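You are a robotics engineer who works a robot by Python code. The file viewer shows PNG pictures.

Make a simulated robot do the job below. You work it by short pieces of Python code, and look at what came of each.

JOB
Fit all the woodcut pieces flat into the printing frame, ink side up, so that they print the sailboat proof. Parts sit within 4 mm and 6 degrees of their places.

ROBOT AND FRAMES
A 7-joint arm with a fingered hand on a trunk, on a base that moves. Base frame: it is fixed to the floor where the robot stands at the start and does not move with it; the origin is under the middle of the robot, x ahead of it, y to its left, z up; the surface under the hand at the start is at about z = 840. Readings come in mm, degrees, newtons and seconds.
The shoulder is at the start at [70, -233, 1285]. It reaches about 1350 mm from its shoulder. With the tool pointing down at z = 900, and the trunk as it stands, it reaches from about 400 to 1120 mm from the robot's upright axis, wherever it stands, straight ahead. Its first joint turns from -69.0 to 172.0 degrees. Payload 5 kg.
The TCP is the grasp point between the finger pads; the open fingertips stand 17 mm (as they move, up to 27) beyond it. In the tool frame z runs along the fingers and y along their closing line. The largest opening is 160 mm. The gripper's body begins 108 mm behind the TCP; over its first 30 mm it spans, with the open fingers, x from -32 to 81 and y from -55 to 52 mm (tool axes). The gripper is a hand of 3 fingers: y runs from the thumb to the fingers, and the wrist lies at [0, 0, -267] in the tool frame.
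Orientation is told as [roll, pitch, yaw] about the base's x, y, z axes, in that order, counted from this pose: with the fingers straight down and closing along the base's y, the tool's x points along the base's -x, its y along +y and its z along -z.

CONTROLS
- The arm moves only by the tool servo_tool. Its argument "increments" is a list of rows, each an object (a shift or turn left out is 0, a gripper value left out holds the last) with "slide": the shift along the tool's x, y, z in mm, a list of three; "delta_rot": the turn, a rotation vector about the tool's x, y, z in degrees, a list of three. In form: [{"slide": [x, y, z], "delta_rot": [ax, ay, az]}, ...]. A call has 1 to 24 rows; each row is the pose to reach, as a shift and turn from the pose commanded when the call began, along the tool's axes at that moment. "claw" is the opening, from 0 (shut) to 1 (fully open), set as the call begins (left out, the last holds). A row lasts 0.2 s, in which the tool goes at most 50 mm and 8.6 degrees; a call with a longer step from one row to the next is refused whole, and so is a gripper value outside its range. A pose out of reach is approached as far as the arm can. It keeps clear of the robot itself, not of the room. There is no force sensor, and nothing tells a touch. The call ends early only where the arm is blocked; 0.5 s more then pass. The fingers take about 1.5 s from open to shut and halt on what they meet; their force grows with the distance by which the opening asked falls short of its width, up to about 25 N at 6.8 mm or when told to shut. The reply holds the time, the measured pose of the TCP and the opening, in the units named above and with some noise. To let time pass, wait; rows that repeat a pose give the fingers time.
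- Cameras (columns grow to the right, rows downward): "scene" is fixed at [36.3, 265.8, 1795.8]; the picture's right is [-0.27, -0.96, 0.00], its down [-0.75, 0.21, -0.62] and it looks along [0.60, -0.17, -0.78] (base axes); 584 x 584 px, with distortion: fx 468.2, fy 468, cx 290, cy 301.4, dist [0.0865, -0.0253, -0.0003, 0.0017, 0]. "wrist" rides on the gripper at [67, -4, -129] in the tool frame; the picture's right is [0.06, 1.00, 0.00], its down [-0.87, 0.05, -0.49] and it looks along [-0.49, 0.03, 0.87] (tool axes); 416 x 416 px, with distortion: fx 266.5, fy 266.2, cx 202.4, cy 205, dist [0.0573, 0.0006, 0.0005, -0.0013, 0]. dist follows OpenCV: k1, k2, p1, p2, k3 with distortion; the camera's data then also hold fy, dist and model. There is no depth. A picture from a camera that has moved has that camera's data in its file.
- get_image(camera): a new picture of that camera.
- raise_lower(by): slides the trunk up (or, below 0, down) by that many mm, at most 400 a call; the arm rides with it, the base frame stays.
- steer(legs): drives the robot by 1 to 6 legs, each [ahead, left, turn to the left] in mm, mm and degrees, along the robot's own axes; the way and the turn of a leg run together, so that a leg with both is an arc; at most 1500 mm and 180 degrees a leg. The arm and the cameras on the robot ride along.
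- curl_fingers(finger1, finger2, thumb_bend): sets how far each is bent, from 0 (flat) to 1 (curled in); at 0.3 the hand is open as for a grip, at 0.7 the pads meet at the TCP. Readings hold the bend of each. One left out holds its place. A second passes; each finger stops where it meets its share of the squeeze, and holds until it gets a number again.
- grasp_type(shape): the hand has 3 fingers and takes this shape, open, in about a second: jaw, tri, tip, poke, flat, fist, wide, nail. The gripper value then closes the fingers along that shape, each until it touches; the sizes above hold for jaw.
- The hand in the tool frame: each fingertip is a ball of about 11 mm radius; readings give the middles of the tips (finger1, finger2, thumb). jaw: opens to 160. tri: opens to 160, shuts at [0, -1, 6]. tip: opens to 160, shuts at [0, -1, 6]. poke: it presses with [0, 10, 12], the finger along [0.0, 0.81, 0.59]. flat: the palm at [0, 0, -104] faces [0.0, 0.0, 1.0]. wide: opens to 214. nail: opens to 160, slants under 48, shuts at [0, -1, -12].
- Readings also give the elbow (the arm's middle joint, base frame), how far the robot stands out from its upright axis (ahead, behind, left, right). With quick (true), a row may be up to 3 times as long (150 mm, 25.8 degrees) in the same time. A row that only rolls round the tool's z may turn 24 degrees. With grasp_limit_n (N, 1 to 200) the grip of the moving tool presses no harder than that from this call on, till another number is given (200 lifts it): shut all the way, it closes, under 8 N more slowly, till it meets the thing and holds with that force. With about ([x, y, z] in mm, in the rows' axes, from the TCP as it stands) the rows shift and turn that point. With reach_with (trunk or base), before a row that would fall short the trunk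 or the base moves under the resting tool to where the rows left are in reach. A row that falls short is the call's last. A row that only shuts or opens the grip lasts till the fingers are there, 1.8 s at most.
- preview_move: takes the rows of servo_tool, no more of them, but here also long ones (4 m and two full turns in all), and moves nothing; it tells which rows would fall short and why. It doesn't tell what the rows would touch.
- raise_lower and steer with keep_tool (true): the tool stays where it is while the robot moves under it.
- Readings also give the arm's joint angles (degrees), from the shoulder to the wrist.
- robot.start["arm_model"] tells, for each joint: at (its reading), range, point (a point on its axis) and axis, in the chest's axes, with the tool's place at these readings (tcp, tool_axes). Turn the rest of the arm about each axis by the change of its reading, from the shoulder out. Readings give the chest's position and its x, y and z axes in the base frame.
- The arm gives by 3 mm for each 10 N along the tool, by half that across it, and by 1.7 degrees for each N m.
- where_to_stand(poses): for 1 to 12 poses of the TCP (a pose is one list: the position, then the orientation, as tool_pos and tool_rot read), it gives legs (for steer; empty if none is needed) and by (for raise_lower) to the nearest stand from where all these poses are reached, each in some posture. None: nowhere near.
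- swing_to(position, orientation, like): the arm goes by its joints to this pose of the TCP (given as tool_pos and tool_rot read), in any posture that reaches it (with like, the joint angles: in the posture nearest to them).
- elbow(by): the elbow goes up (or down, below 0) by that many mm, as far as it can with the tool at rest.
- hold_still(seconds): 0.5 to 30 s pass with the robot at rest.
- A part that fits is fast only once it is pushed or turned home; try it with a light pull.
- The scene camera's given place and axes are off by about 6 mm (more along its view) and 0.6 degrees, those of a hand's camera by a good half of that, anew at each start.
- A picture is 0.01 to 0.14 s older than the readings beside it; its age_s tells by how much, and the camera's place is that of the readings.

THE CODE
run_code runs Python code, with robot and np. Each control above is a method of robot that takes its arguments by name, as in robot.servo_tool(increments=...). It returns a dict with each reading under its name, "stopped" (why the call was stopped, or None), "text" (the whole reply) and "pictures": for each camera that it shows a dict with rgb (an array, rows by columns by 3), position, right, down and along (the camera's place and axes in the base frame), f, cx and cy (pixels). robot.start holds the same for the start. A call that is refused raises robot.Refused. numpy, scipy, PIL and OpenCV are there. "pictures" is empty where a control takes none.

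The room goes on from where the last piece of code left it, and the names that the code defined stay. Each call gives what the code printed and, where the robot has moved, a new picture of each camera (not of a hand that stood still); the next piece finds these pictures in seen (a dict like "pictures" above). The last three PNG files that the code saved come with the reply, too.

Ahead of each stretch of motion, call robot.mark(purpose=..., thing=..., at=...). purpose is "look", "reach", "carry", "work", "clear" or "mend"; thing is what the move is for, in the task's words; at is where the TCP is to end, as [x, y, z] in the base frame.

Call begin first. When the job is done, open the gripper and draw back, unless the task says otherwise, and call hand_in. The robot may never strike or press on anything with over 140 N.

Request:
begin()

```text
The code runs in /workdir/runs/start0.
t: 0.0
tool_pos: [800.1, -35.1, 1100.0]
tool_rot: [0.0, 0.1, 0.0]
grip_width: 160.0
shape: jaw
bend: [0.3, 0.3, 0.3]
fingertips: [[15.2, 90.1, 7.3], [-15.0, 89.9, 7.0], [0.1, -92.8, 4.4]]
joint angles: [113.3, 20.7, -104.0, 92.2, -83.8, 21.2, 70.0]
elbow: [570.3, -399.1, 1489.6]
trunk travel left (down, up): [-675.0, 265.0]
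robot x, y, heading: [0.1, -2.7, -0.0]
stands out: [859.0, 280.0, 280.0, 489.0]
chest position: [6.5, -5.2, 1284.4]
chest axes: [[1.0, 0.0, -0.0051], [0.0, 1.0, 0.0026], [0.0051, -0.0026, 1.0]]
at 0 s; pictures: scene, wrist
```

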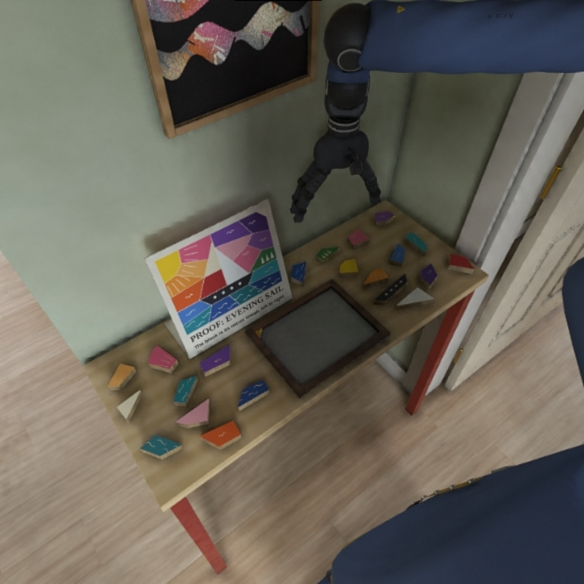

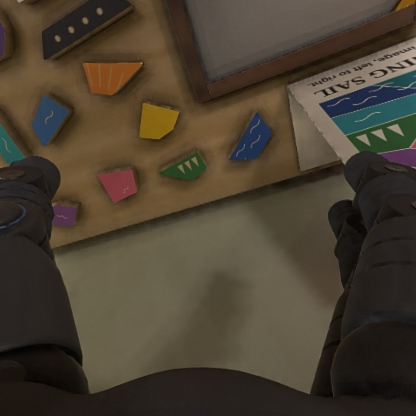

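```python
import cv2, numpy as np
from PIL import Image
print(robot.start.keys())
for k,v in robot.start.items():
    if k!='pictures': print(k, v)
P=robot.start['pictures']
for c in P:
    print(c,{k:v for k,v in P[c].items() if k!='rgb'})
def up(img,box,s,name):
    x0,y0,x1,y1=box
    im=Image.fromarray(img[y0:y1,x0:x1]).resize((int((x1-x0)*s),int((y1-y0)*s)),Image.LANCZOS)
    im.save(name)
up(P['scene']['rgb'],(135,190,305,370),6,'a.png')
up(P['scene']['rgb'],(80,320,300,480),5,'b.png')
up(P['scene']['rgb'],(240,190,500,400),4.5,'c.png')
```

```text
dict_keys(['stopped', 'text', 't', 'tool_pos', 'tool_rot', 'grip_width', 'shape', 'bend', 'fingertips', 'joint angles', 'elbow', 'trunk travel left (down, up)', 'robot x, y, heading', 'stands out', 'chest position', 'chest axes', 'pictures', 'arm_model'])
stopped None
text t: 0.0
tool_pos: [800.1, -35.1, 1100.0]
tool_rot: [0.0, 0.1, 0.0]
grip_width: 160.0
shape: jaw
bend: [0.3, 0.3, 0.3]
fingertips: [[15.2, 90.1, 7.3], [-15.0, 89.9, 7.0], [0.1, -92.8, 4.4]]
joint angles: [113.3, 20.7, -104.0, 92.2, -83.8, 21.2, 70.0]
elbow: [570.3, -399.1, 1489.6]
trunk travel left (down, up): [-675.0, 265.0]
robot x, y, heading: [0.1, -2.7, -0.0]
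stands out: [859.0, 280.0, 280.0, 489.0]
chest position: [6.5, -5.2, 1284.4]
chest axes: [[1.0, 0.0, -0.0051], [0.0, 1.0, 0.0026], [0.0051, -0.0026, 1.0]]
t 0.0
tool_pos [800.1, -35.1, 1100.0]
tool_rot [0.0, 0.1, 0.0]
grip_width 160.0
shape jaw
bend [0.3, 0.3, 0.3]
fingertips [[15.2, 90.1, 7.3], [-15.0, 89.9, 7.0], [0.1, -92.8, 4.4]]
joint angles [113.3, 20.7, -104.0, 92.2, -83.8, 21.2, 70.0]
elbow [570.3, -399.1, 1489.6]
trunk travel left (down, up) [-675.0, 265.0]
robot x, y, heading [0.1, -2.7, -0.0]
stands out [859.0, 280.0, 280.0, 489.0]
chest position [6.5, -5.2, 1284.4]
chest axes [[1.0, 0.0, -0.0051], [0.0, 1.0, 0.0026], [0.0051, -0.0026, 1.0]]
arm_model {'at': [113.26, 20.69, -104.05, 92.21, -83.76, 21.2, 70.02], 'range': [[-66.0, 170.0], [-23.0, 147.0], [-147.0, 147.0], [2.0, 144.0], [-84.0, 84.0], [-115.0, 115.0], [-172.0, 172.0]], 'point': [[63.4, -141.9, 1.2], [63.4, -229.8, 1.5], [207.9, -289.2, 64.6], [560.6, -393.5, 208.6], [753.7, -15.1, 179.2], [786.5, -27.2, 91.7], [787.0, -27.4, 36.7]], 'axis': [[0.0, -1.0, 0.0026], [0.3996, -0.0024, -0.9167], [0.8576, -0.3523, 0.3747], [-0.309, 0.2295, 0.923], [0.8728, -0.3171, 0.3711], [0.342, 0.9397, -0.0013], [0.0091, -0.0047, -0.9999]], 'slides': [False, False, False, False, False, False, False], 'tcp': [789.0, -28.4, -175.0], 'tool_axes': [[-1.0, 0.0003, -0.0091], [0.0003, 1.0, -0.0047], [0.0091, -0.0047, -0.9999]]}
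scene {'position': array([  36.3,  265.8, 1795.8]), 'right': array([-0.2654, -0.9641,  0.    ]), 'down': array([-0.7547,  0.2077, -0.6224]), 'along': array([ 0.6001, -0.1652, -0.7827]), 'f': 468.2, 'cx': 290.0, 'cy': 301.4, 'fy': 468.0, 'dist': array([ 0.0865, -0.0253, -0.0003,  0.0017,  0.    ]), 'model': 'radial', 'age_s': 0.044}
wrist {'position': array([ 733.5,  -38.5, 1228.5]), 'right': array([-0.0614,  0.9981, -0.0019]), 'down': array([0.8696, 0.0544, 0.4908]), 'along': array([ 0.49  ,  0.0284, -0.8712]), 'f': 266.5, 'cx': 202.4, 'cy': 205.0, 'fy': 266.2, 'dist': array([ 0.0573,  0.0006,  0.0005, -0.0013,  0.    ]), 'model': 'radial', 'age_s': 0.021}
at 0 s; pictures: a.png, b.png, c.png
```

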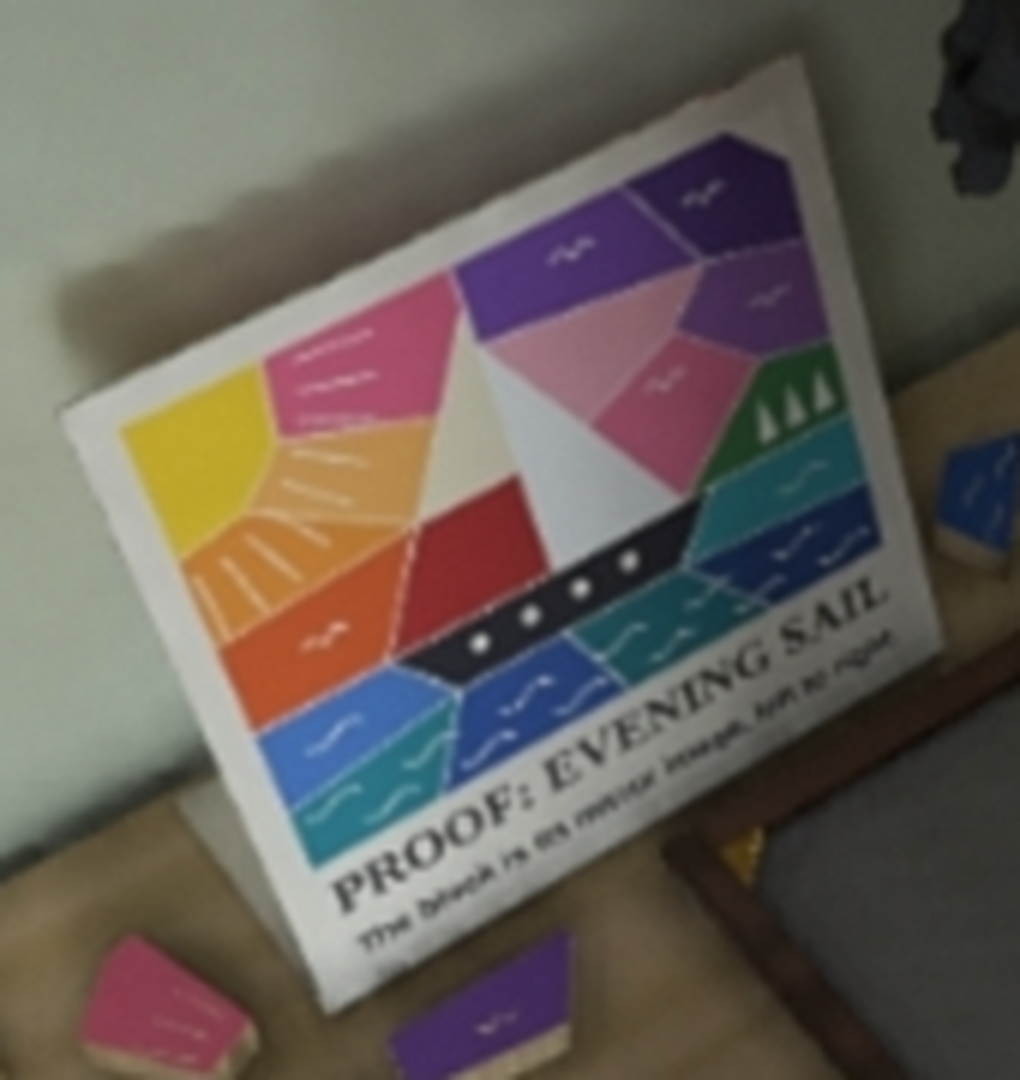

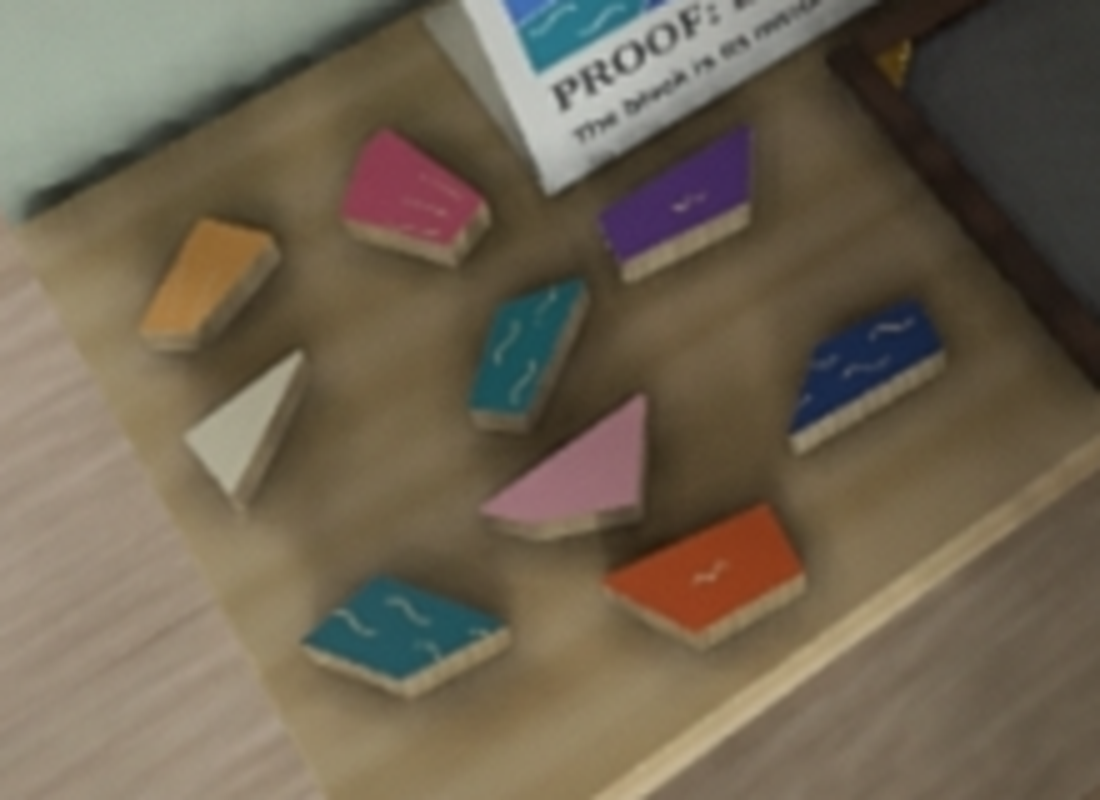

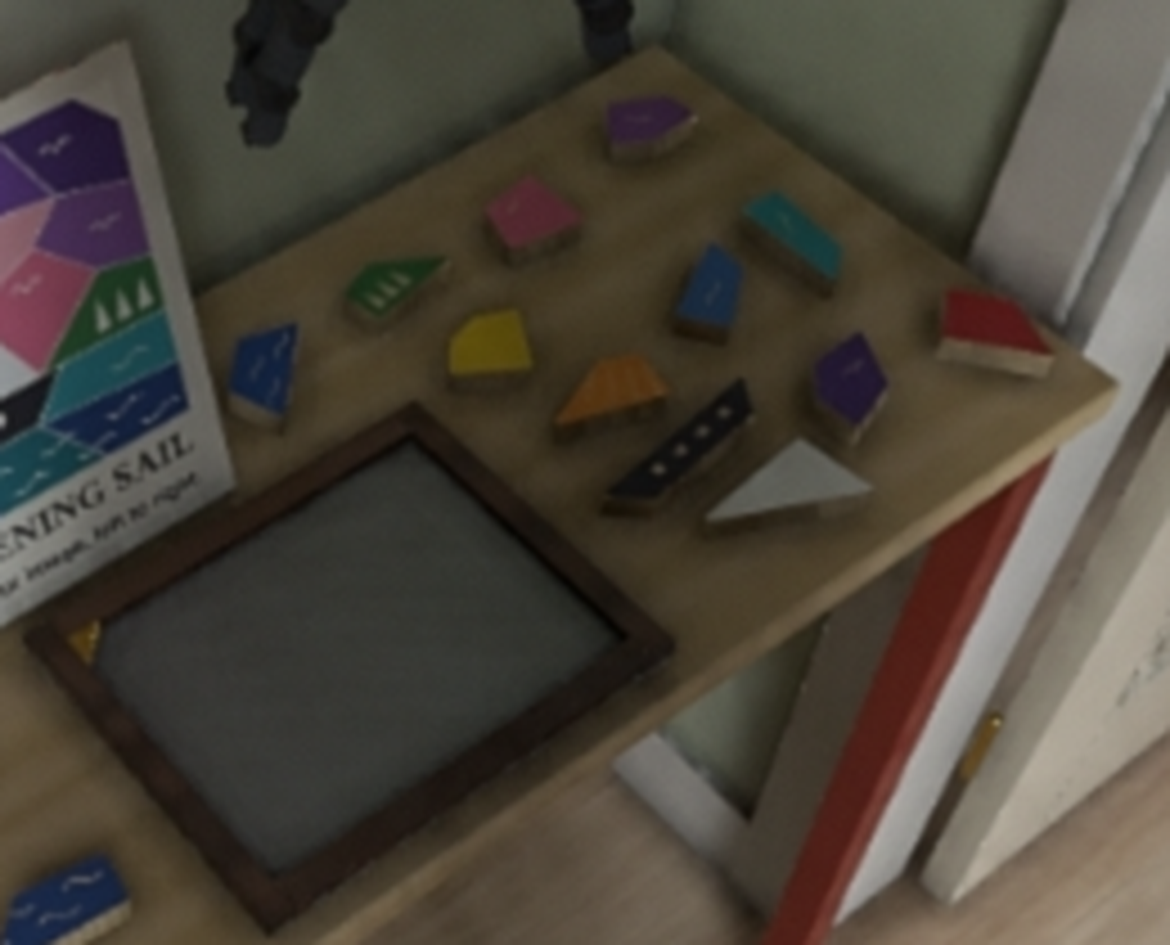

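```python
import pickle, time
def grab(cam,n=8):
    ps=[]
    for i in range(n):
        r=robot.get_image(camera=cam)
        ps.append(r['pictures'][cam])
    p=dict(ps[-1])
    p['rgb']=np.mean([q['rgb'].astype(np.float32) for q in ps],axis=0)
    for k in ['position','right','down','along']:
        p[k]=np.mean([q[k] for q in ps],axis=0)
    p['reading']={k:v for k,v in r.items() if k not in('pictures','text')}
    p['spread']=np.std([q['position'] for q in ps],axis=0)
    return p
S0=grab('scene',16); W0=grab('wrist',16)
print(W0['spread'],W0['reading'])
def Rcam(p):
    R=np.array([p['right'],p['down'],p['along']],float)
    u,s,vt=np.linalg.svd(R); return u@vt
def Kmat(p): return np.array([[p['f'],0,p['cx']],[0,p['fy'],p['cy']],[0,0,1.]])
def proj(p,X):
    X=np.asarray(X,float); sh=X.shape[:-1]
    c=(X.reshape(-1,3)-p['position'])@Rcam(p).T
    x=c[:,0]/c[:,2]; y=c[:,1]/c[:,2]; r2=x*x+y*y
    k1,k2,p1,p2,k3=p['dist']
    d=1+k1*r2+k2*r2**2+k3*r2**3
    xd=x*d+2*p1*x*y+p2*(r2+2*x*x); yd=y*d+p1*(r2+2*y*y)+2*p2*x*y
    uv=np.stack([p['f']*xd+p['cx'],p['fy']*yd+p['cy']],-1)
    uv[(c[:,2]<=0)|(r2>2.2)]=-1e4
    return uv.reshape(sh+(2,))
def rays(p,uv):
    uv=np.asarray(uv,float).reshape(-1,1,2)
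    n=cv2.undistortPointsIter(uv,Kmat(p),np.array(p['dist']),None,None,(cv2.TERM_CRITERIA_COUNT|cv2.TERM_CRITERIA_EPS,40,1e-9)).reshape(-1,2)
    return np.c_[n,np.ones(len(n))]@Rcam(p)
def back(p,uv,z):
    d=rays(p,uv); t=(z-p['position'][2])/d[:,2]
    return p['position']+d*t[:,None]
def ortho(p,z,xr,yr,s):
    # picture: up=+x, left=+y
    xs=np.arange(xr[1],xr[0],-1/s); ys=np.arange(yr[1],yr[0],-1/s)
    Y,X=np.meshgrid(ys,xs)
    uv=proj(p,np.stack([X,Y,np.full_like(X,z)],-1)).astype(np.float32)
    return cv2.remap(p['rgb'].astype(np.float32),uv[...,0],uv[...,1],cv2.INTER_CUBIC)
def save(a,name,g=1.0):
    Image.fromarray(np.clip(a*g,0,255).astype(np.uint8)).save(name)
save(ortho(S0,855,(350,1000),(-550,650),1.4),'a.png',1.4)
save(ortho(W0,855,(350,1000),(-550,650),1.4),'b.png',1.4)
save(cv2.resize(W0['rgb'],None,fx=3,fy=3,interpolation=cv2.INTER_CUBIC),'c.png',1.5)
```

```text
[0. 0. 0.] {'stopped': None, 'taken': ''}
at 0 s; pictures: a.png, b.png, c.png
```

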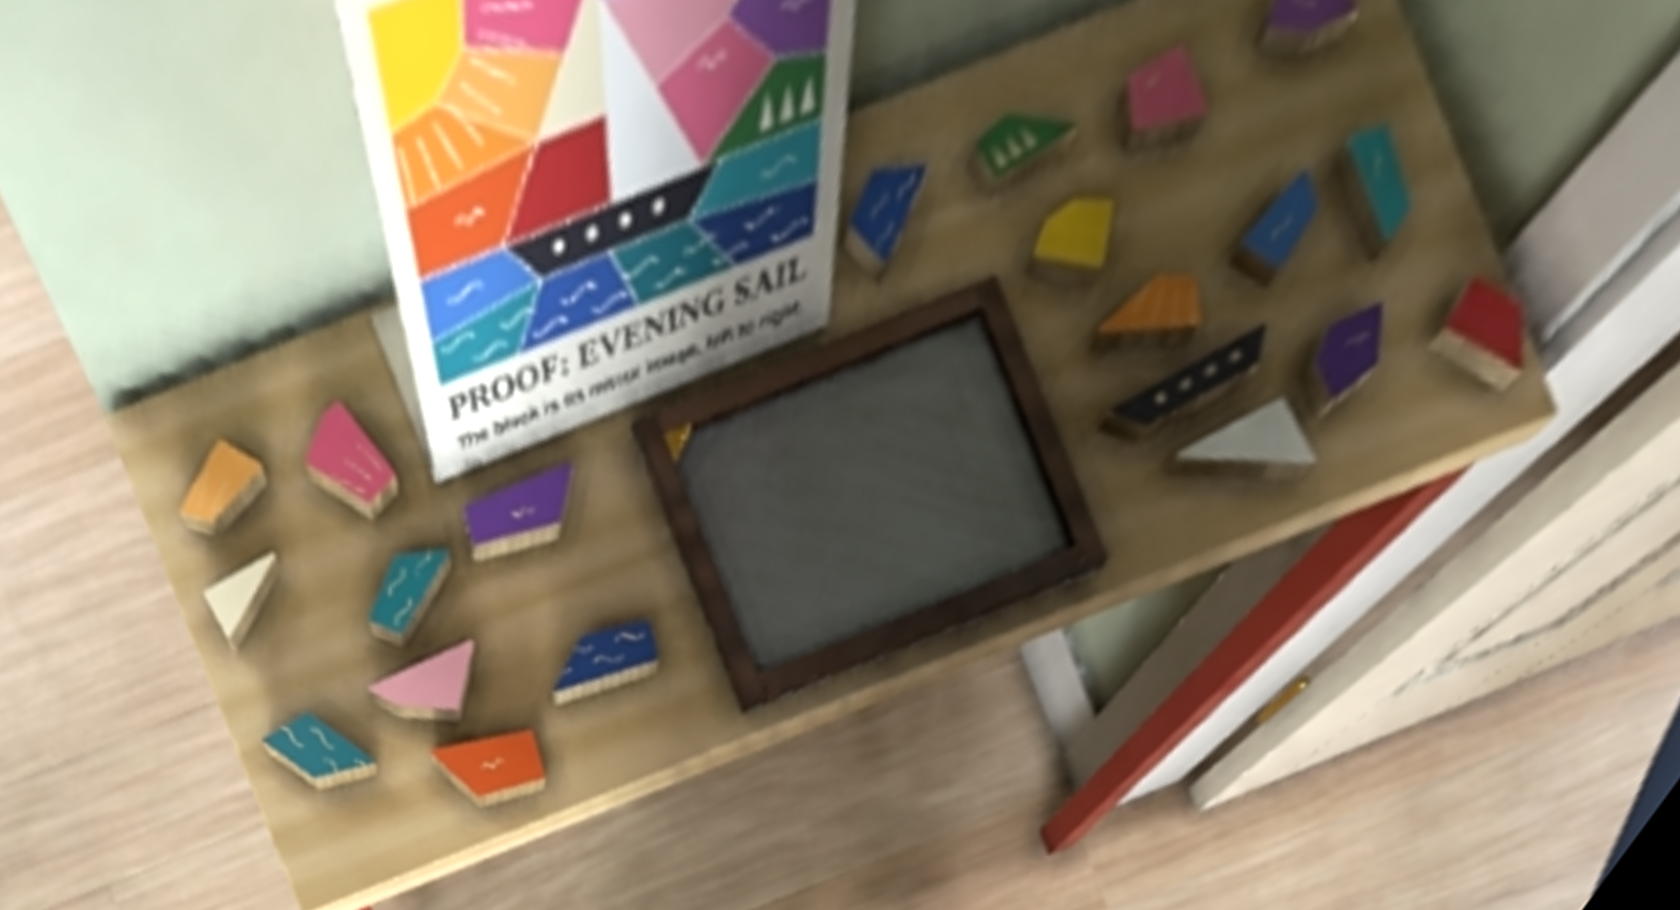

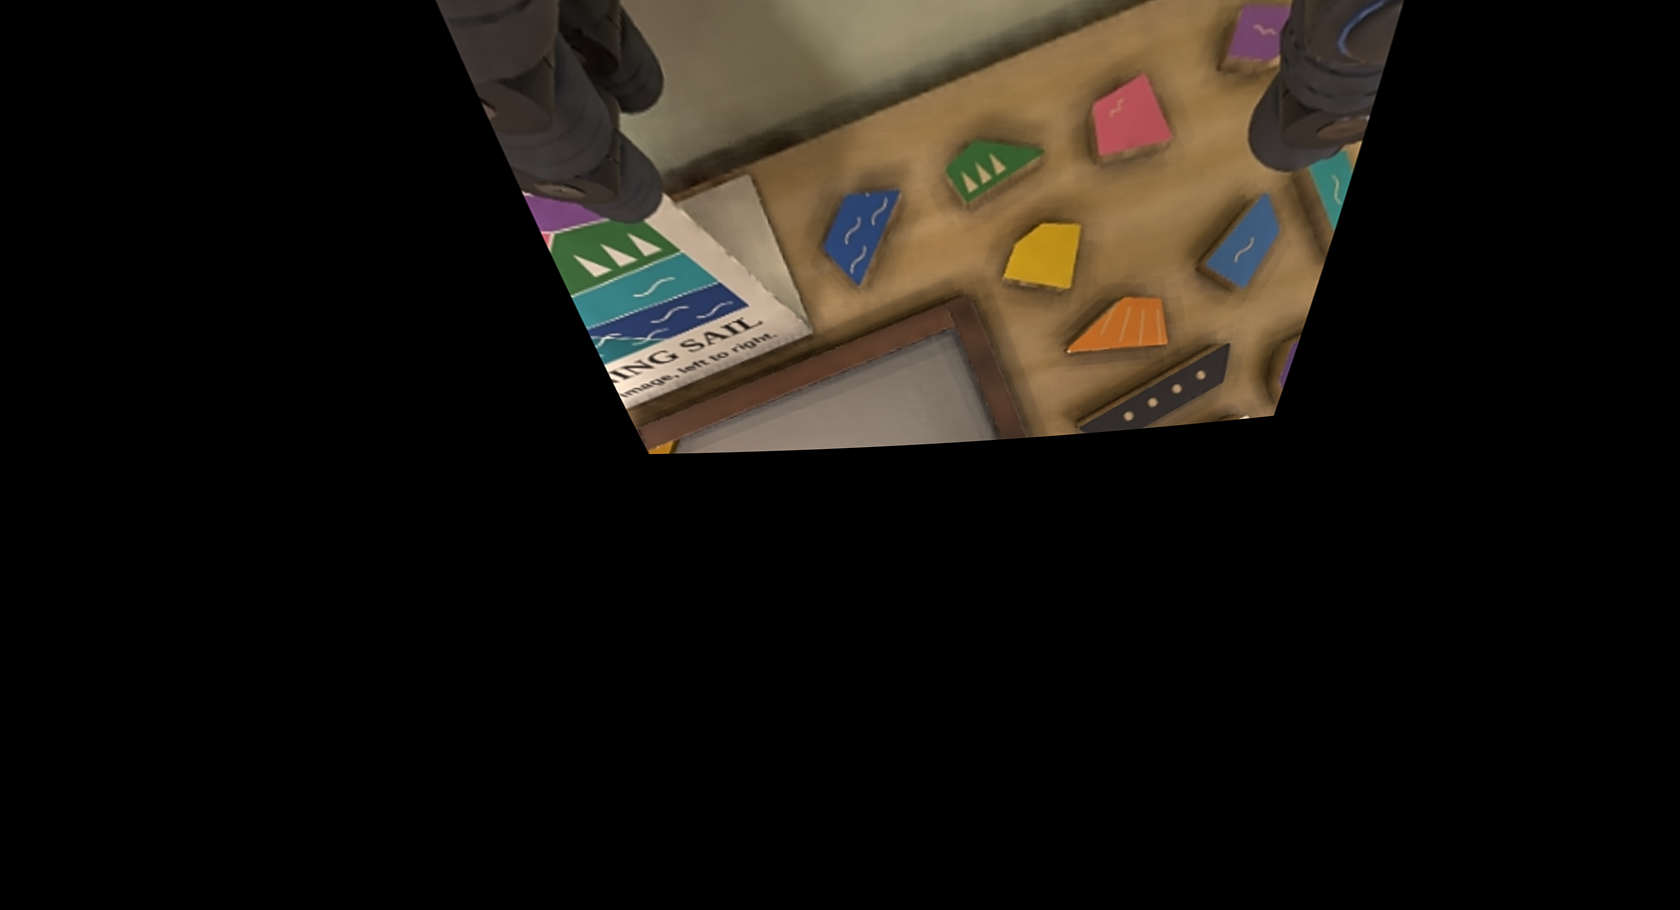

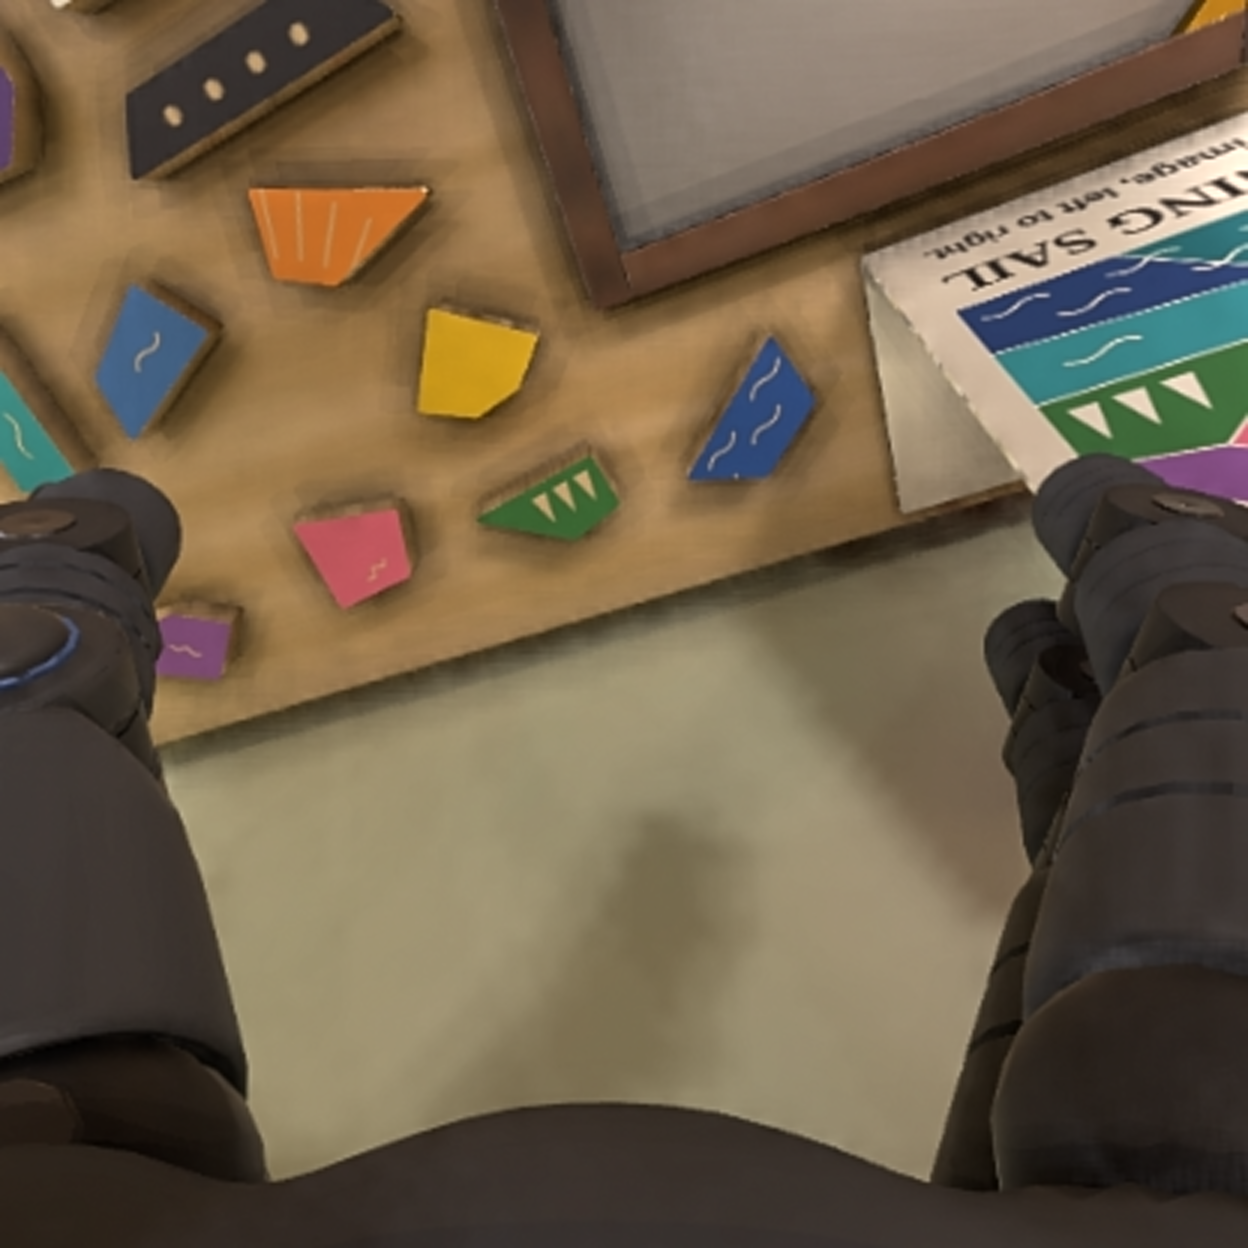

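```python
def undist(p,uv):
    uv=np.asarray(uv,float).reshape(-1,1,2)
    return cv2.undistortPointsIter(uv,Kmat(p),np.array(p['dist']),None,None,(cv2.TERM_CRITERIA_COUNT|cv2.TERM_CRITERIA_EPS,40,1e-9)).reshape(-1,2)
from scipy.optimize import least_squares
from scipy.spatial.transform import Rotation as Rot
def upx(pt,o,s): return (np.array(pt,float)+0.5)/s-0.5+np.array(o)
# board corners
bc=upx([(57,410),(800,52),(945,652),(330,1016)],(135,190),6)
pc=upx([(121,428),(313,872),(882,545)],(135,190),6)
def board(v):
    o=v[:3]; a=np.radians(v[3]); t=np.radians(v[4])
    ex=np.array([np.sin(a),-np.cos(a),0]); eb=np.array([np.cos(a),np.sin(a),0]); ey=eb*np.sin(t)+np.array([0,0,np.cos(t)])
    return o,ex,ey
def res(v):
    o,ex,ey=board(v); w,h=v[5:7]
    X=np.array([o+ey*h,o+ey*h+ex*w,o+ex*w,o])
    return np.r_[(proj(S0,X)-bc).ravel(),(o[2]-840)]
r=least_squares(res,[660,340,840,20,20,290,260]); print(r.x,r.fun)
o,ex,ey=board(r.x); w,h=r.x[5:7]; BV=r.x
s=5
U,V=np.meshgrid(np.arange(-5,w+5,1/s),np.arange(h+5,-5,-1/s))
uv=proj(S0,o+U[...,None]*ex+V[...,None]*ey).astype(np.float32)
PR=cv2.remap(S0['rgb'],uv[...,0],uv[...,1],cv2.INTER_CUBIC)
save(PR,'a.png',1.3)
print(np.std(S0['rgb']-P['scene']['rgb']))
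```

```text
[663.93118763 339.57449127 840.          21.97302919  18.69915881
 305.80774753 284.11128187] [ 1.90903006e-02 -1.54310170e-01  2.80772216e-02  1.43251563e-01
 -4.57575753e-02 -1.59731805e-01 -9.54344152e-03  1.74450229e-01
 -8.86302587e-10]
0.7905474
at 0 s; pictures: a.png
```

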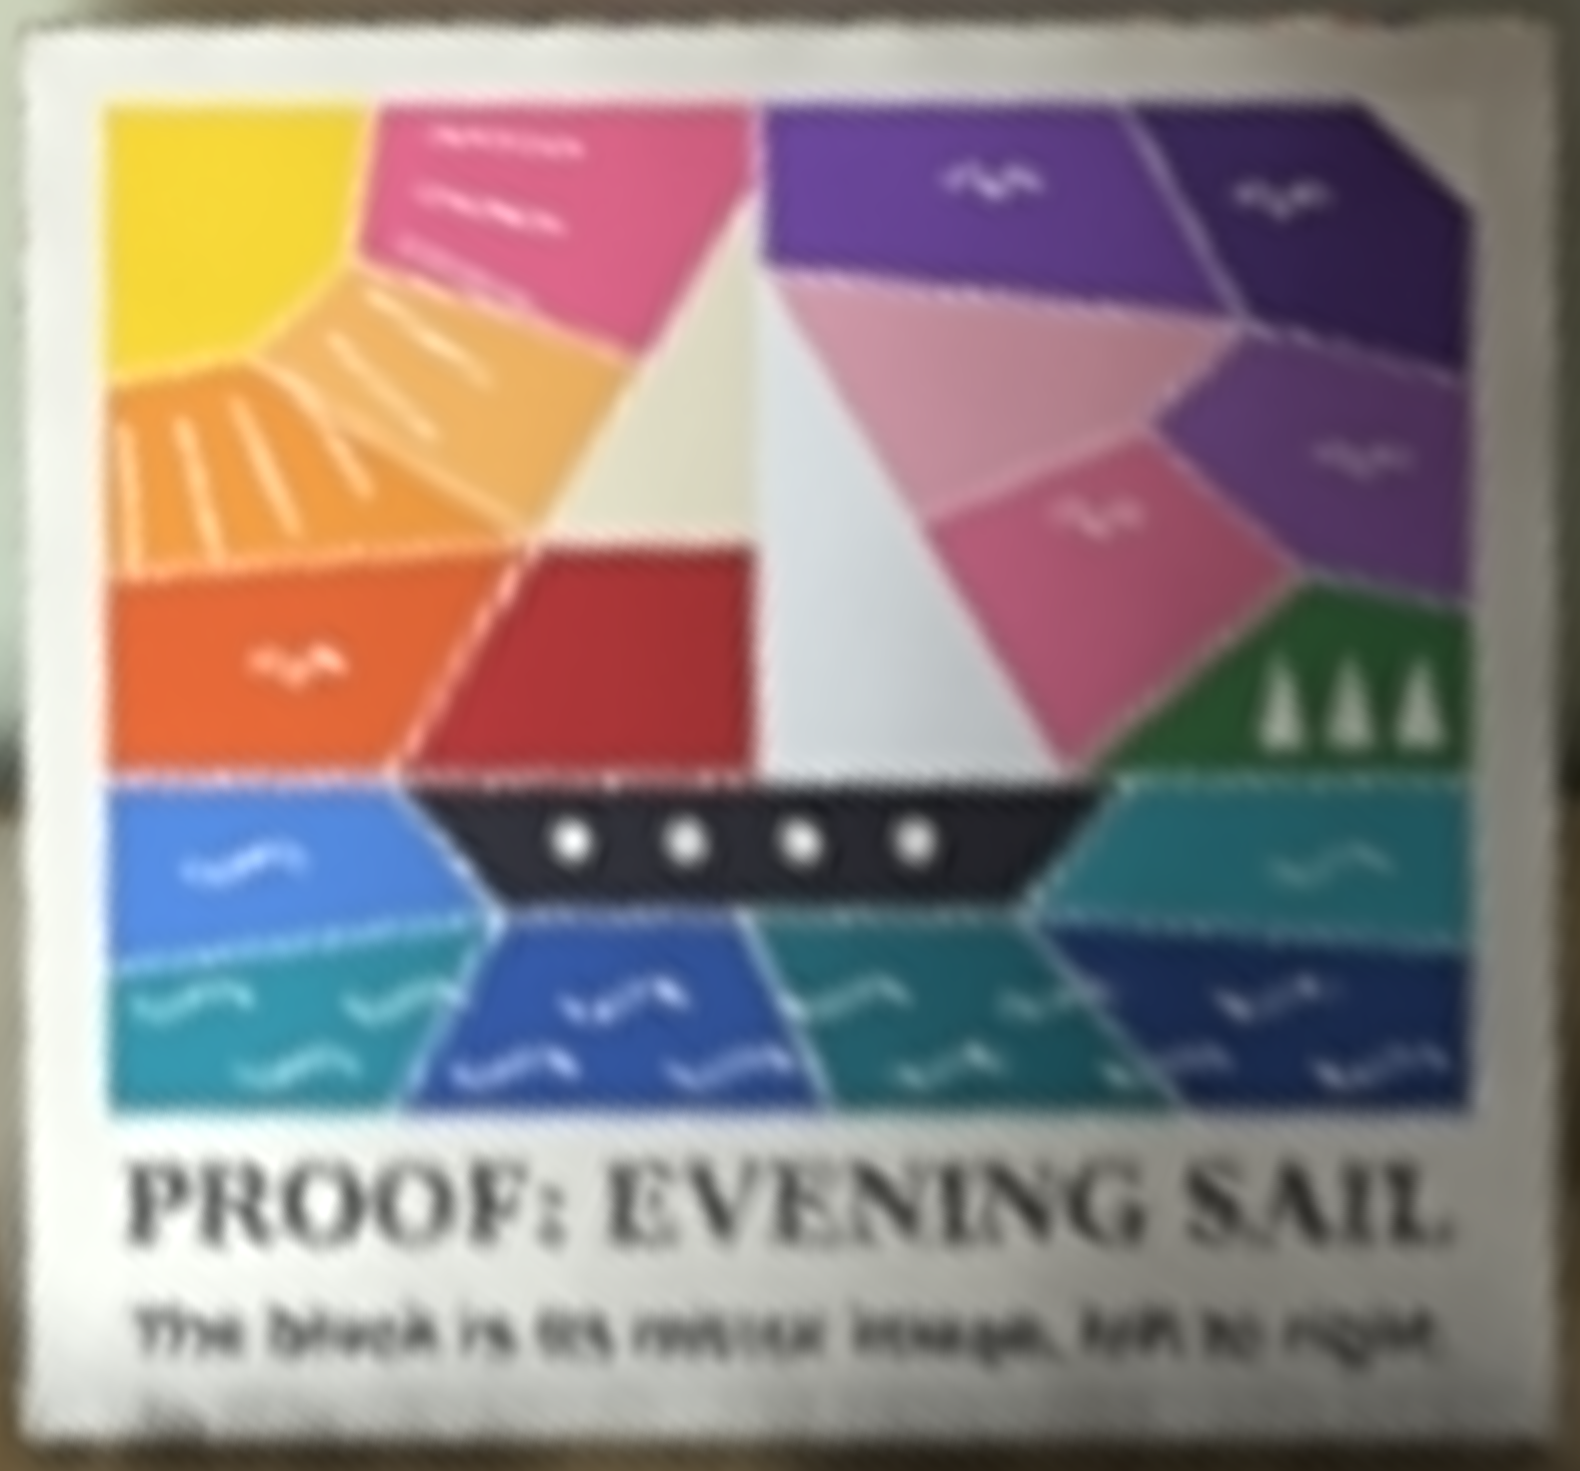

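```python
NODE=dict(TL=(103,100),t1=(376,100),t2=(760,100),t3=(1123,100),c1=(1362,100),c2=(1476,208),r1=(1476,384),r2=(1476,610),r3=(1476,778),r4=(1476,948),BR=(1476,1114),
 b3=(1190,1114),b2=(832,1114),b1=(397,1114),BL=(103,1114),l4=(103,970),l3=(103,778),l2=(103,578),l1=(103,385),
 s1=(354,262),s2=(249,358),m1=(760,180),j1=(644,363),j2=(532,542),m3=(760,542),m2=(760,266),m4=(760,778),h1=(393,778),h2=(1125,778),h3=(1018,913),h4=(500,913),h5=(740,913),
 k1=(1248,324),k2=(1150,425),k3=(917,526),k4=(1305,572),k5=(1068,778))
CELL=dict(yellow='TL t1 s1 s2 l1',magenta='t1 t2 m1 j1 s1',lorange='s1 j1 j2 s2',orange='l1 s2 j2 l2',redor='l2 j2 h1 l3',red='j2 m3 m4 h1',cream='m1 m3 j2',white='m2 k5 m4',
 purple1='t2 t3 k1 m2',dpurple='t3 c1 c2 r1 k1',lpink='m2 k1 k2 k3',purple2='k1 r1 r2 k4 k2',pink='k3 k2 k4 k5',green='k5 k4 r2 r3',hull='h1 h2 h3 h4',lblue='l3 h1 h4 l4',
 teal1='l4 h4 b1 BL',blue='h4 h5 b2 b1',teal2='h5 h3 b3 b2',navy='h3 r4 BR b3',teal3='h2 r3 r4 h3')
CELL={k:v.split() for k,v in CELL.items()}
def mknodes(W,H): return {k:np.array([-(x-789.5)/1373*W,-(y-607)/1014*H]) for k,(x,y) in NODE.items()}
def area(p): return 0.5*np.sum(p[:,0]*np.roll(p[:,1],-1)-p[:,1]*np.roll(p[:,0],-1))
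def centroid(p):
    q=np.roll(p,-1,0); c=p[:,0]*q[:,1]-q[:,0]*p[:,1]
    return ((p+q)*c[:,None]).sum(0)/(3*c.sum())
def normals(p):
    e=np.roll(p,-1,0)-p; e=e/np.linalg.norm(e,axis=1)[:,None]
    return np.c_[e[:,1],-e[:,0]]*np.sign(area(p))
def inset(p,d):
    n=normals(p); c=(n*p).sum(1)-d
    return np.array([np.linalg.solve(np.array([n[i-1],n[i]]),np.array([c[i-1],c[i]])) for i in range(len(p))])
def R2(a):
    a=np.radians(a); return np.array([[np.cos(a),-np.sin(a)],[np.sin(a),np.cos(a)]])
ND=mknodes(242,178)
cells={k:np.array([ND[n] for n in v]) for k,v in CELL.items()}
print({k:round(area(v)) for k,v in cells.items()})
seed=dict(lorange=(220,480),magenta=(350,455),cream=(238,597),teal1=(408,590),purple1=(520,497),lpink=(430,682),navy=(610,655),teal2=(320,748),redor=(495,760),
 blue=(886,208),green=(1018,140),pink=(1163,88),purple2=(1310,5),yellow=(1076,235),orange=(1158,305),lblue=(1280,222),teal3=(1380,178),hull=(1195,378),white=(1258,438),dpurple=(1352,350),red=(1487,318))
seed={k:np.array([1000-y/1.4,650-x/1.4]) for k,(x,y) in seed.items()}
def local_ortho(p,c,z,half=70,s=3):
    xs=c[0]+np.arange(-half,half,1/s); ys=c[1]+np.arange(-half,half,1/s)
    X,Y=np.meshgrid(xs,ys)
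    uv=proj(p,np.stack([X,Y,np.full_like(X,z)],-1)).astype(np.float32)
    return cv2.remap(p['rgb'].astype(np.float32),uv[...,0],uv[...,1],cv2.INTER_LINEAR),X,Y
def coarse(p,name,c,z):
    im,X,Y=local_ortho(p,c,z,75,2)
    n=im.shape[0]//2
    col=np.median(im[n-16:n+16,n-16:n+16].reshape(-1,3),0)
    d=np.linalg.norm(im-col,axis=2)
    m=(d<22).astype(np.uint8)
    m=cv2.morphologyEx(m,cv2.MORPH_CLOSE,np.ones((9,9),np.uint8))
    nl,lab=cv2.connectedComponents(m)
    l=np.bincount(lab[n-16:n+16,n-16:n+16][m[n-16:n+16,n-16:n+16]>0]).argmax()
    m=(lab==l).astype(np.uint8)
    hull=cv2.convexHull(np.argwhere(m)[:,::-1].astype(np.int32)); m=np.zeros_like(m); cv2.fillPoly(m,[hull],1)
    cc=np.array([X[m>0].mean(),Y[m>0].mean()])
    poly=inset(cells[name],2)-centroid(cells[name]); pc=centroid(poly)
    sc=[]
    for a in range(0,360,2):
        q=(poly-pc)@R2(a).T+cc
        mm=np.zeros_like(m); cv2.fillPoly(mm,[np.round((q-[X[0,0],Y[0,0]])*2*16).astype(np.int32)],1,shift=4)
        sc.append((mm&m).sum()/(mm|m).sum())
    sc=np.array(sc); a=2*sc.argmax()
    far=np.abs((np.arange(0,360,2)-a+180)%360-180)>30
    return np.r_[cc-R2(a)@pc,a],sc.max(),sc[far].max(),col
pose0={};COLS={}
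O=np.clip(ortho(S0,855,(350,1050),(-550,650),1.4)*1.4,0,255).astype(np.uint8).copy()
for k in seed:
    ps,s1,s2,col=coarse(S0,k,seed[k],855); pose0[k]=ps; COLS[k]=col
    print(k,ps.round(1),round(s1,2),round(s2,2),col.round())
    q=(inset(cells[k],1.5)-centroid(cells[k]))@R2(ps[2]).T+ps[:2]
    cv2.polylines(O,[np.round(np.c_[(650-q[:,1])*1.4,(1050-q[:,0])*1.4]*16).astype(np.int32)],True,(255,255,255),1,cv2.LINE_AA,4)
save(O,'a.png')
```

```text
{'yellow': 1964, 'magenta': 2467, 'lorange': 1697, 'orange': 1815, 'redor': 2386, 'red': 2172, 'cream': 1277, 'white': 2440, 'purple1': 2511, 'dpurple': 2035, 'lpink': 2033, 'purple2': 1885, 'pink': 2177, 'green': 1745, 'hull': 2611, 'lblue': 1785, 'teal1': 1799, 'blue': 2099, 'teal2': 1978, 'navy': 2065, 'teal3': 1938}
lorange [656.2 493.3 112. ] 0.86 0.75 [148. 108.  55.]
magenta [674.7 401.7 218. ] 0.92 0.72 [137.  62.  78.]
cream [575.4 481.7 210. ] 0.92 0.57 [167. 162. 140.]
teal1 [580.3 360.6 158. ] 0.94 0.8 [28. 80. 86.]
purple1 [638.4 279.3 104. ] 0.91 0.79 [68. 43. 92.]
lpink [512.3 344.6 286. ] 0.85 0.61 [149. 107. 113.]
navy [533.6 215.5 104. ] 0.9 0.75 [29. 42. 70.]
teal2 [466.7 424.3  56. ] 0.95 0.84 [39. 85. 92.]
redor [455.6 297.9 286. ] 0.93 0.78 [143.  64.  31.]
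blue [852.4  17.4 336. ] 0.88 0.71 [20. 35. 61.]
green [ 885.4 -101.4   70. ] 0.12 0.12 [45. 57. 35.]
pink [ 935.8 -182.9  328. ] 0.69 0.68 [81. 39. 46.]
purple2 [ 996.5 -284.1  248. ] 0.6 0.6 [51. 34. 53.]
yellow [ 834.2 -118.8  172. ] 0.89 0.76 [90. 75. 11.]
orange [ 782.6 -178.6  282. ] 0.73 0.58 [84. 52. 19.]
lblue [ 842.3 -267.3  146. ] 0.81 0.73 [28. 44. 62.]
teal3 [ 873.5 -336.3  196. ] 0.8 0.74 [24. 58. 57.]
hull [ 720.8 -194.5  302. ] 0.53 0.52 [19. 18. 16.]
white [ 686.  -248.2   28. ] 0.87 0.57 [93. 93. 85.]
dpurple [ 750.6 -312.7  290. ] 0.81 0.77 [34. 25. 49.]
red [ 771.6 -413.8  238. ] 0.87 0.73 [82. 24. 24.]
at 0 s; pictures: a.png
```

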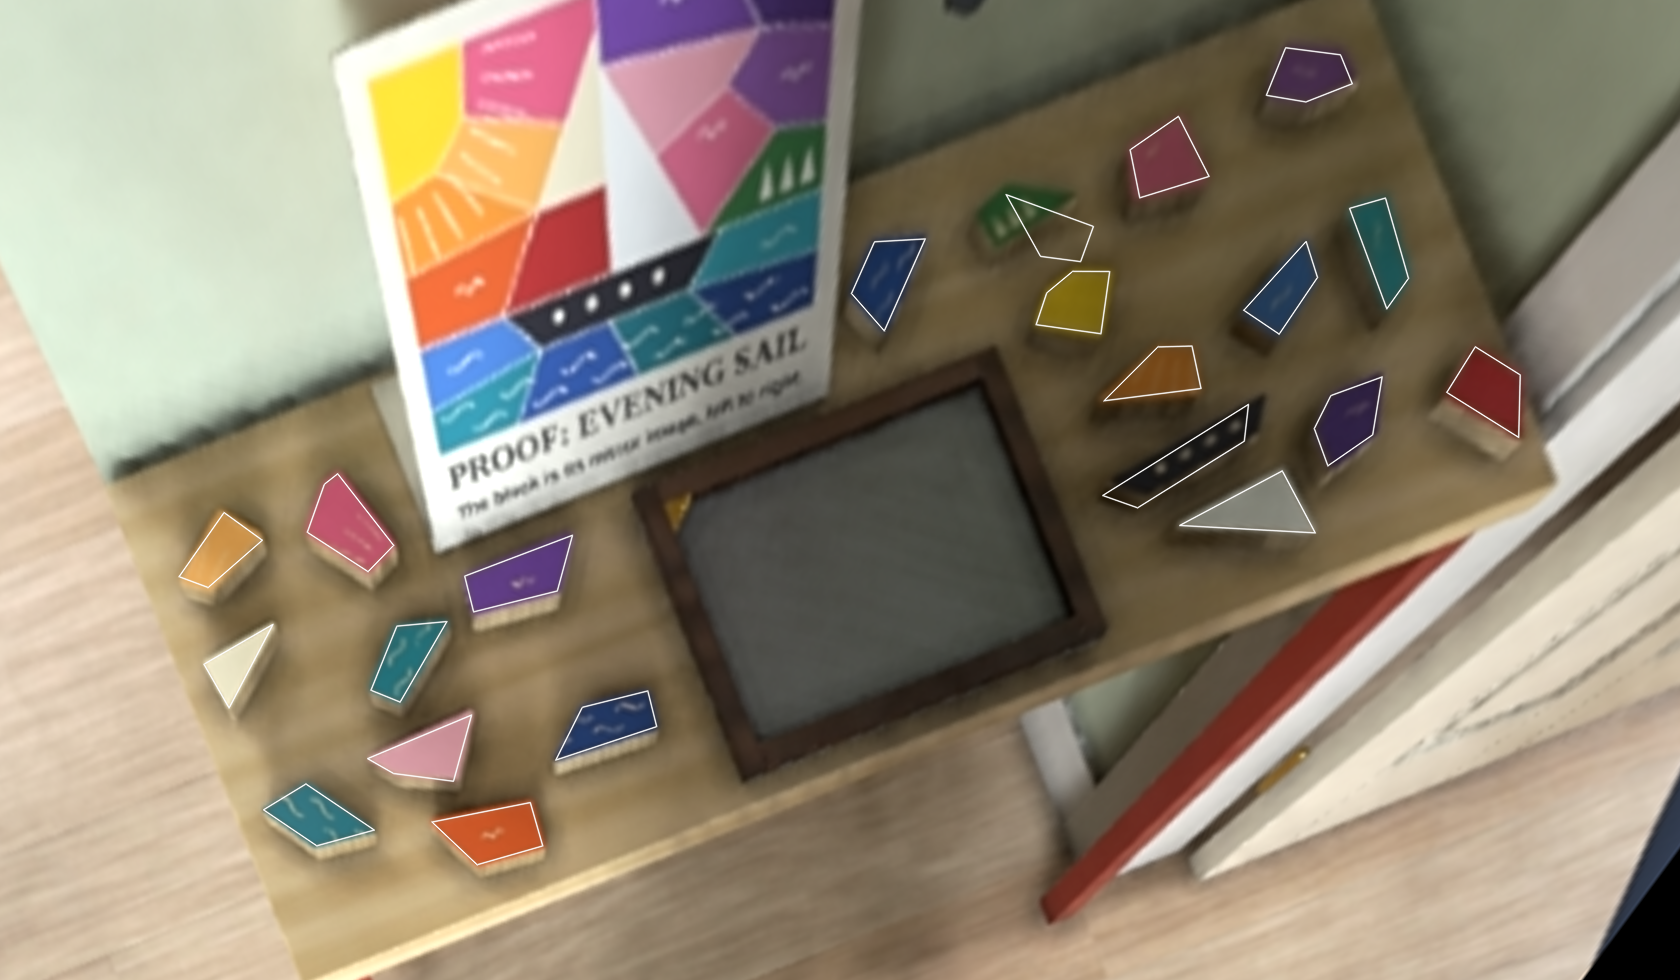

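```python
pose0['green']=np.array([898,-78,296.]); pose0['hull']=np.array([729,-204,302.])
def samp(img,uv):
    uv=np.asarray(uv,np.float32); sh=uv.shape[:-1]
    u=uv.reshape(-1,2)
    from scipy.ndimage import map_coordinates
    return np.stack([map_coordinates(img[...,c].astype(np.float32),[u[:,1],u[:,0]],order=1,mode='nearest') for c in range(3)],-1).reshape(sh+(3,))
def incol(p,P3):
    uv=proj(p,P3); m=np.zeros(p['rgb'].shape[:2],np.uint8)
    c=uv.mean(0); cv2.fillPoly(m,[np.round(c+(uv-c)*0.7).astype(np.int32)],1)
    if p.get('mask') is not None: m[p['mask']>0]=0
    if m.sum()<4: return None
    return np.median(p['rgb'][m>0],0)
def edgepts(p,P3,R=3.0,col=None,step=2.0,marg=2.5,wid=1.4,edges=None,minc=14):
    # sub-pixel boundary of a flat coloured face; returns (edge index, pixel)
    img=p['rgb']; H,W=img.shape[:2]
    if col is None: col=incol(p,P3)
    out=[]
    if col is None: return out
    cuv=proj(p,P3.mean(0)); n=len(P3)
    ts=np.arange(-R-wid,R+wid+0.01,0.1); k=int(round(wid/0.1))
    for i in range(n):
        if edges is not None and i not in edges: continue
        A,B=P3[i],P3[(i+1)%n]; a,b=proj(p,A),proj(p,B); L=np.linalg.norm(b-a)
        if L<2*marg+1 or L>2000: continue
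        t=(b-a)/L; nn=np.array([t[1],-t[0]]); nn*=np.sign(nn@((a+b)/2-cuv))
        ss=np.linspace(marg/L,1-marg/L,max(2,int((L-2*marg)/step)))
        q=proj(p,A+ss[:,None]*(B-A))
        g=q[:,None,:]+ts[None,:,None]*nn
        pr=(samp(img,g)+samp(img,g+0.7*t)+samp(img,g-0.7*t))/3
        for j in range(len(q)):
            if g[j].min()<1 or g[j][:,0].max()>W-2 or g[j][:,1].max()>H-2: continue
            if p.get('mask') is not None and p['mask'][int(round(q[j,1])),int(round(q[j,0]))]: continue
            f=pr[j]; ci=f[:-2*k]; co=f[2*k:]; cm=f[k:-k]
            din=np.linalg.norm(ci-col,axis=1); dout=np.linalg.norm(co-col,axis=1)
            d=co-ci; dd=(d*d).sum(1)+1e-6
            fr=((cm-ci)*d).sum(1)/dd
            idx=np.where((fr[:-1]<0.5)&(fr[1:]>=0.5)&(dout[:-1]>minc)&(din[:-1]<0.35*dout[:-1])&(din[:-1]<30)&(dd[:-1]>minc**2))[0]
            if len(idx)==0: continue
            m=idx[np.argmax((dd[idx]**.5-2*din[idx])*np.exp(-0.5*(ts[k+idx]/(1.5*R))**2))]
            tt=ts[k+m]+0.1*(0.5-fr[m])/(fr[m+1]-fr[m])
            out.append((i,*(q[j]+tt*nn)))
    return out
def place(poly,ps,z): return np.c_[poly@R2(ps[2]).T+ps[:2],np.full(len(poly),z)]
def fitpose(p,poly,ps,z,Rs=(5,3,2),col=None,freed=False):
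    ps=np.array(ps,float); d=0
    for R in Rs:
        E=np.array(edgepts(p,place(inset(poly,d),ps,z),R,col))
        if len(E)<6: return ps,None,None,E
        X=back(p,E[:,1:],z)[:,:2]; ii=E[:,0].astype(int); N=normals(poly); C=(N*poly).sum(1)
        def f(v):
            l=(X-v[:2])@R2(v[2]); return np.r_[(l*N[ii]).sum(1)-C[ii]+(v[3] if freed else 0),0.01*(v[:3]-ps),0.01*v[3]]
        r=least_squares(f,np.r_[ps,d],loss='cauchy',f_scale=0.15*R); ps=r.x[:3]; d=r.x[3] if freed else 0
    return ps,d,r.fun[:-4],E
def shape(k,d=1.5): return inset(cells[k],d)-centroid(cells[k])
poseS={};ES={}
for k in pose0:
    ps,d,e,E=fitpose(S0,shape(k),pose0[k],855,(3,2,1.5),freed=True); poseS[k]=ps; ES[k]=E
    print('S',k,ps.round(1),round(d+1.5,2),len(E),np.median(np.abs(e)).round(2))
seedW=dict(blue=(862,230),green=(988,170),pink=(1132,117),yellow=(1045,256),orange=(1126,327),lblue=(1243,243),hull=(1165,395),purple2=(1270,32))
poseW={};EW={}
for k,(x,y) in seedW.items():
    ps,d,e,E=fitpose(W0,shape(k),[1000-y/1.4,650-x/1.4,poseS[k][2]],855,(5,3,2),freed=True); poseW[k]=ps; EW[k]=E
    print('W',k,ps.round(1),round(d+1.5,2),len(E),np.median(np.abs(e)).round(2),(ps-poseS[k]).round(1))
def overlay(p,box,s,polys=(),pts=(),g=1.4):
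    x0,y0,x1,y1=box
    im=np.clip(cv2.resize(p['rgb'][y0:y1,x0:x1].astype(np.float32),None,fx=s,fy=s,interpolation=cv2.INTER_CUBIC)*g,0,255).astype(np.uint8).copy()
    T=lambda uv:np.round(((uv-[x0,y0]+0.5)*s-0.5)*16).astype(np.int32)
    for q in polys:
        col=(255,255,255)
        if isinstance(q,tuple): q,col=q
        qq=np.concatenate([np.linspace(q[i],q[(i+1)%len(q)],8,endpoint=False) for i in range(len(q))])
        uv=proj(p,qq)
        if uv.min()>-5000: cv2.polylines(im,[T(uv)],True,col,1,cv2.LINE_AA,4)
    for uv in pts:
        cv2.circle(im,tuple(T(np.array(uv))),24,(0,255,0),-1,cv2.LINE_AA,4)
    return im
save(overlay(W0,(0,0,290,240),5,[place(shape(k),poseW[k],855) for k in poseW],np.concatenate([EW[k][:,1:] for k in EW])),'a.png')
save(overlay(S0,(280,195,490,320),7,[place(shape(k),poseS[k],855) for k in poseS],np.concatenate([ES[k][:,1:] for k in ES]),1.8),'b.png')
```

```text
S lorange [656.  493.2 118. ] -0.1 17 0.07
S magenta [675.5 401.5 217.9] 0.29 23 0.1
S cream [576.3 481.1 209.1] 0.22 29 0.11
S teal1 [579.7 361.2 158.8] -0.09 25 0.1
S purple1 [638.3 279.3 105.4] -0.11 32 0.09
S lpink [514.  342.3 288.1] -0.11 35 0.11
S navy [533.4 215.2 103.5] 0.02 29 0.14
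S teal2 [466.5 424.3  55.7] 0.44 31 0.17
S redor [455.9 297.  285.8] -0.05 38 0.08
S blue [852.7  17.5 336.8] 0.15 19 0.17
Traceback (most recent call last):
  File "code5", line 59, in <module>
    print('S',k,ps.round(1),round(d+1.5,2),len(E),np.median(np.abs(e)).round(2))
                                  ~^~~~
TypeError: unsupported operand type(s) for +: 'NoneType' and 'float'
at 0 s; pictures: none, as the robot has not moved
```

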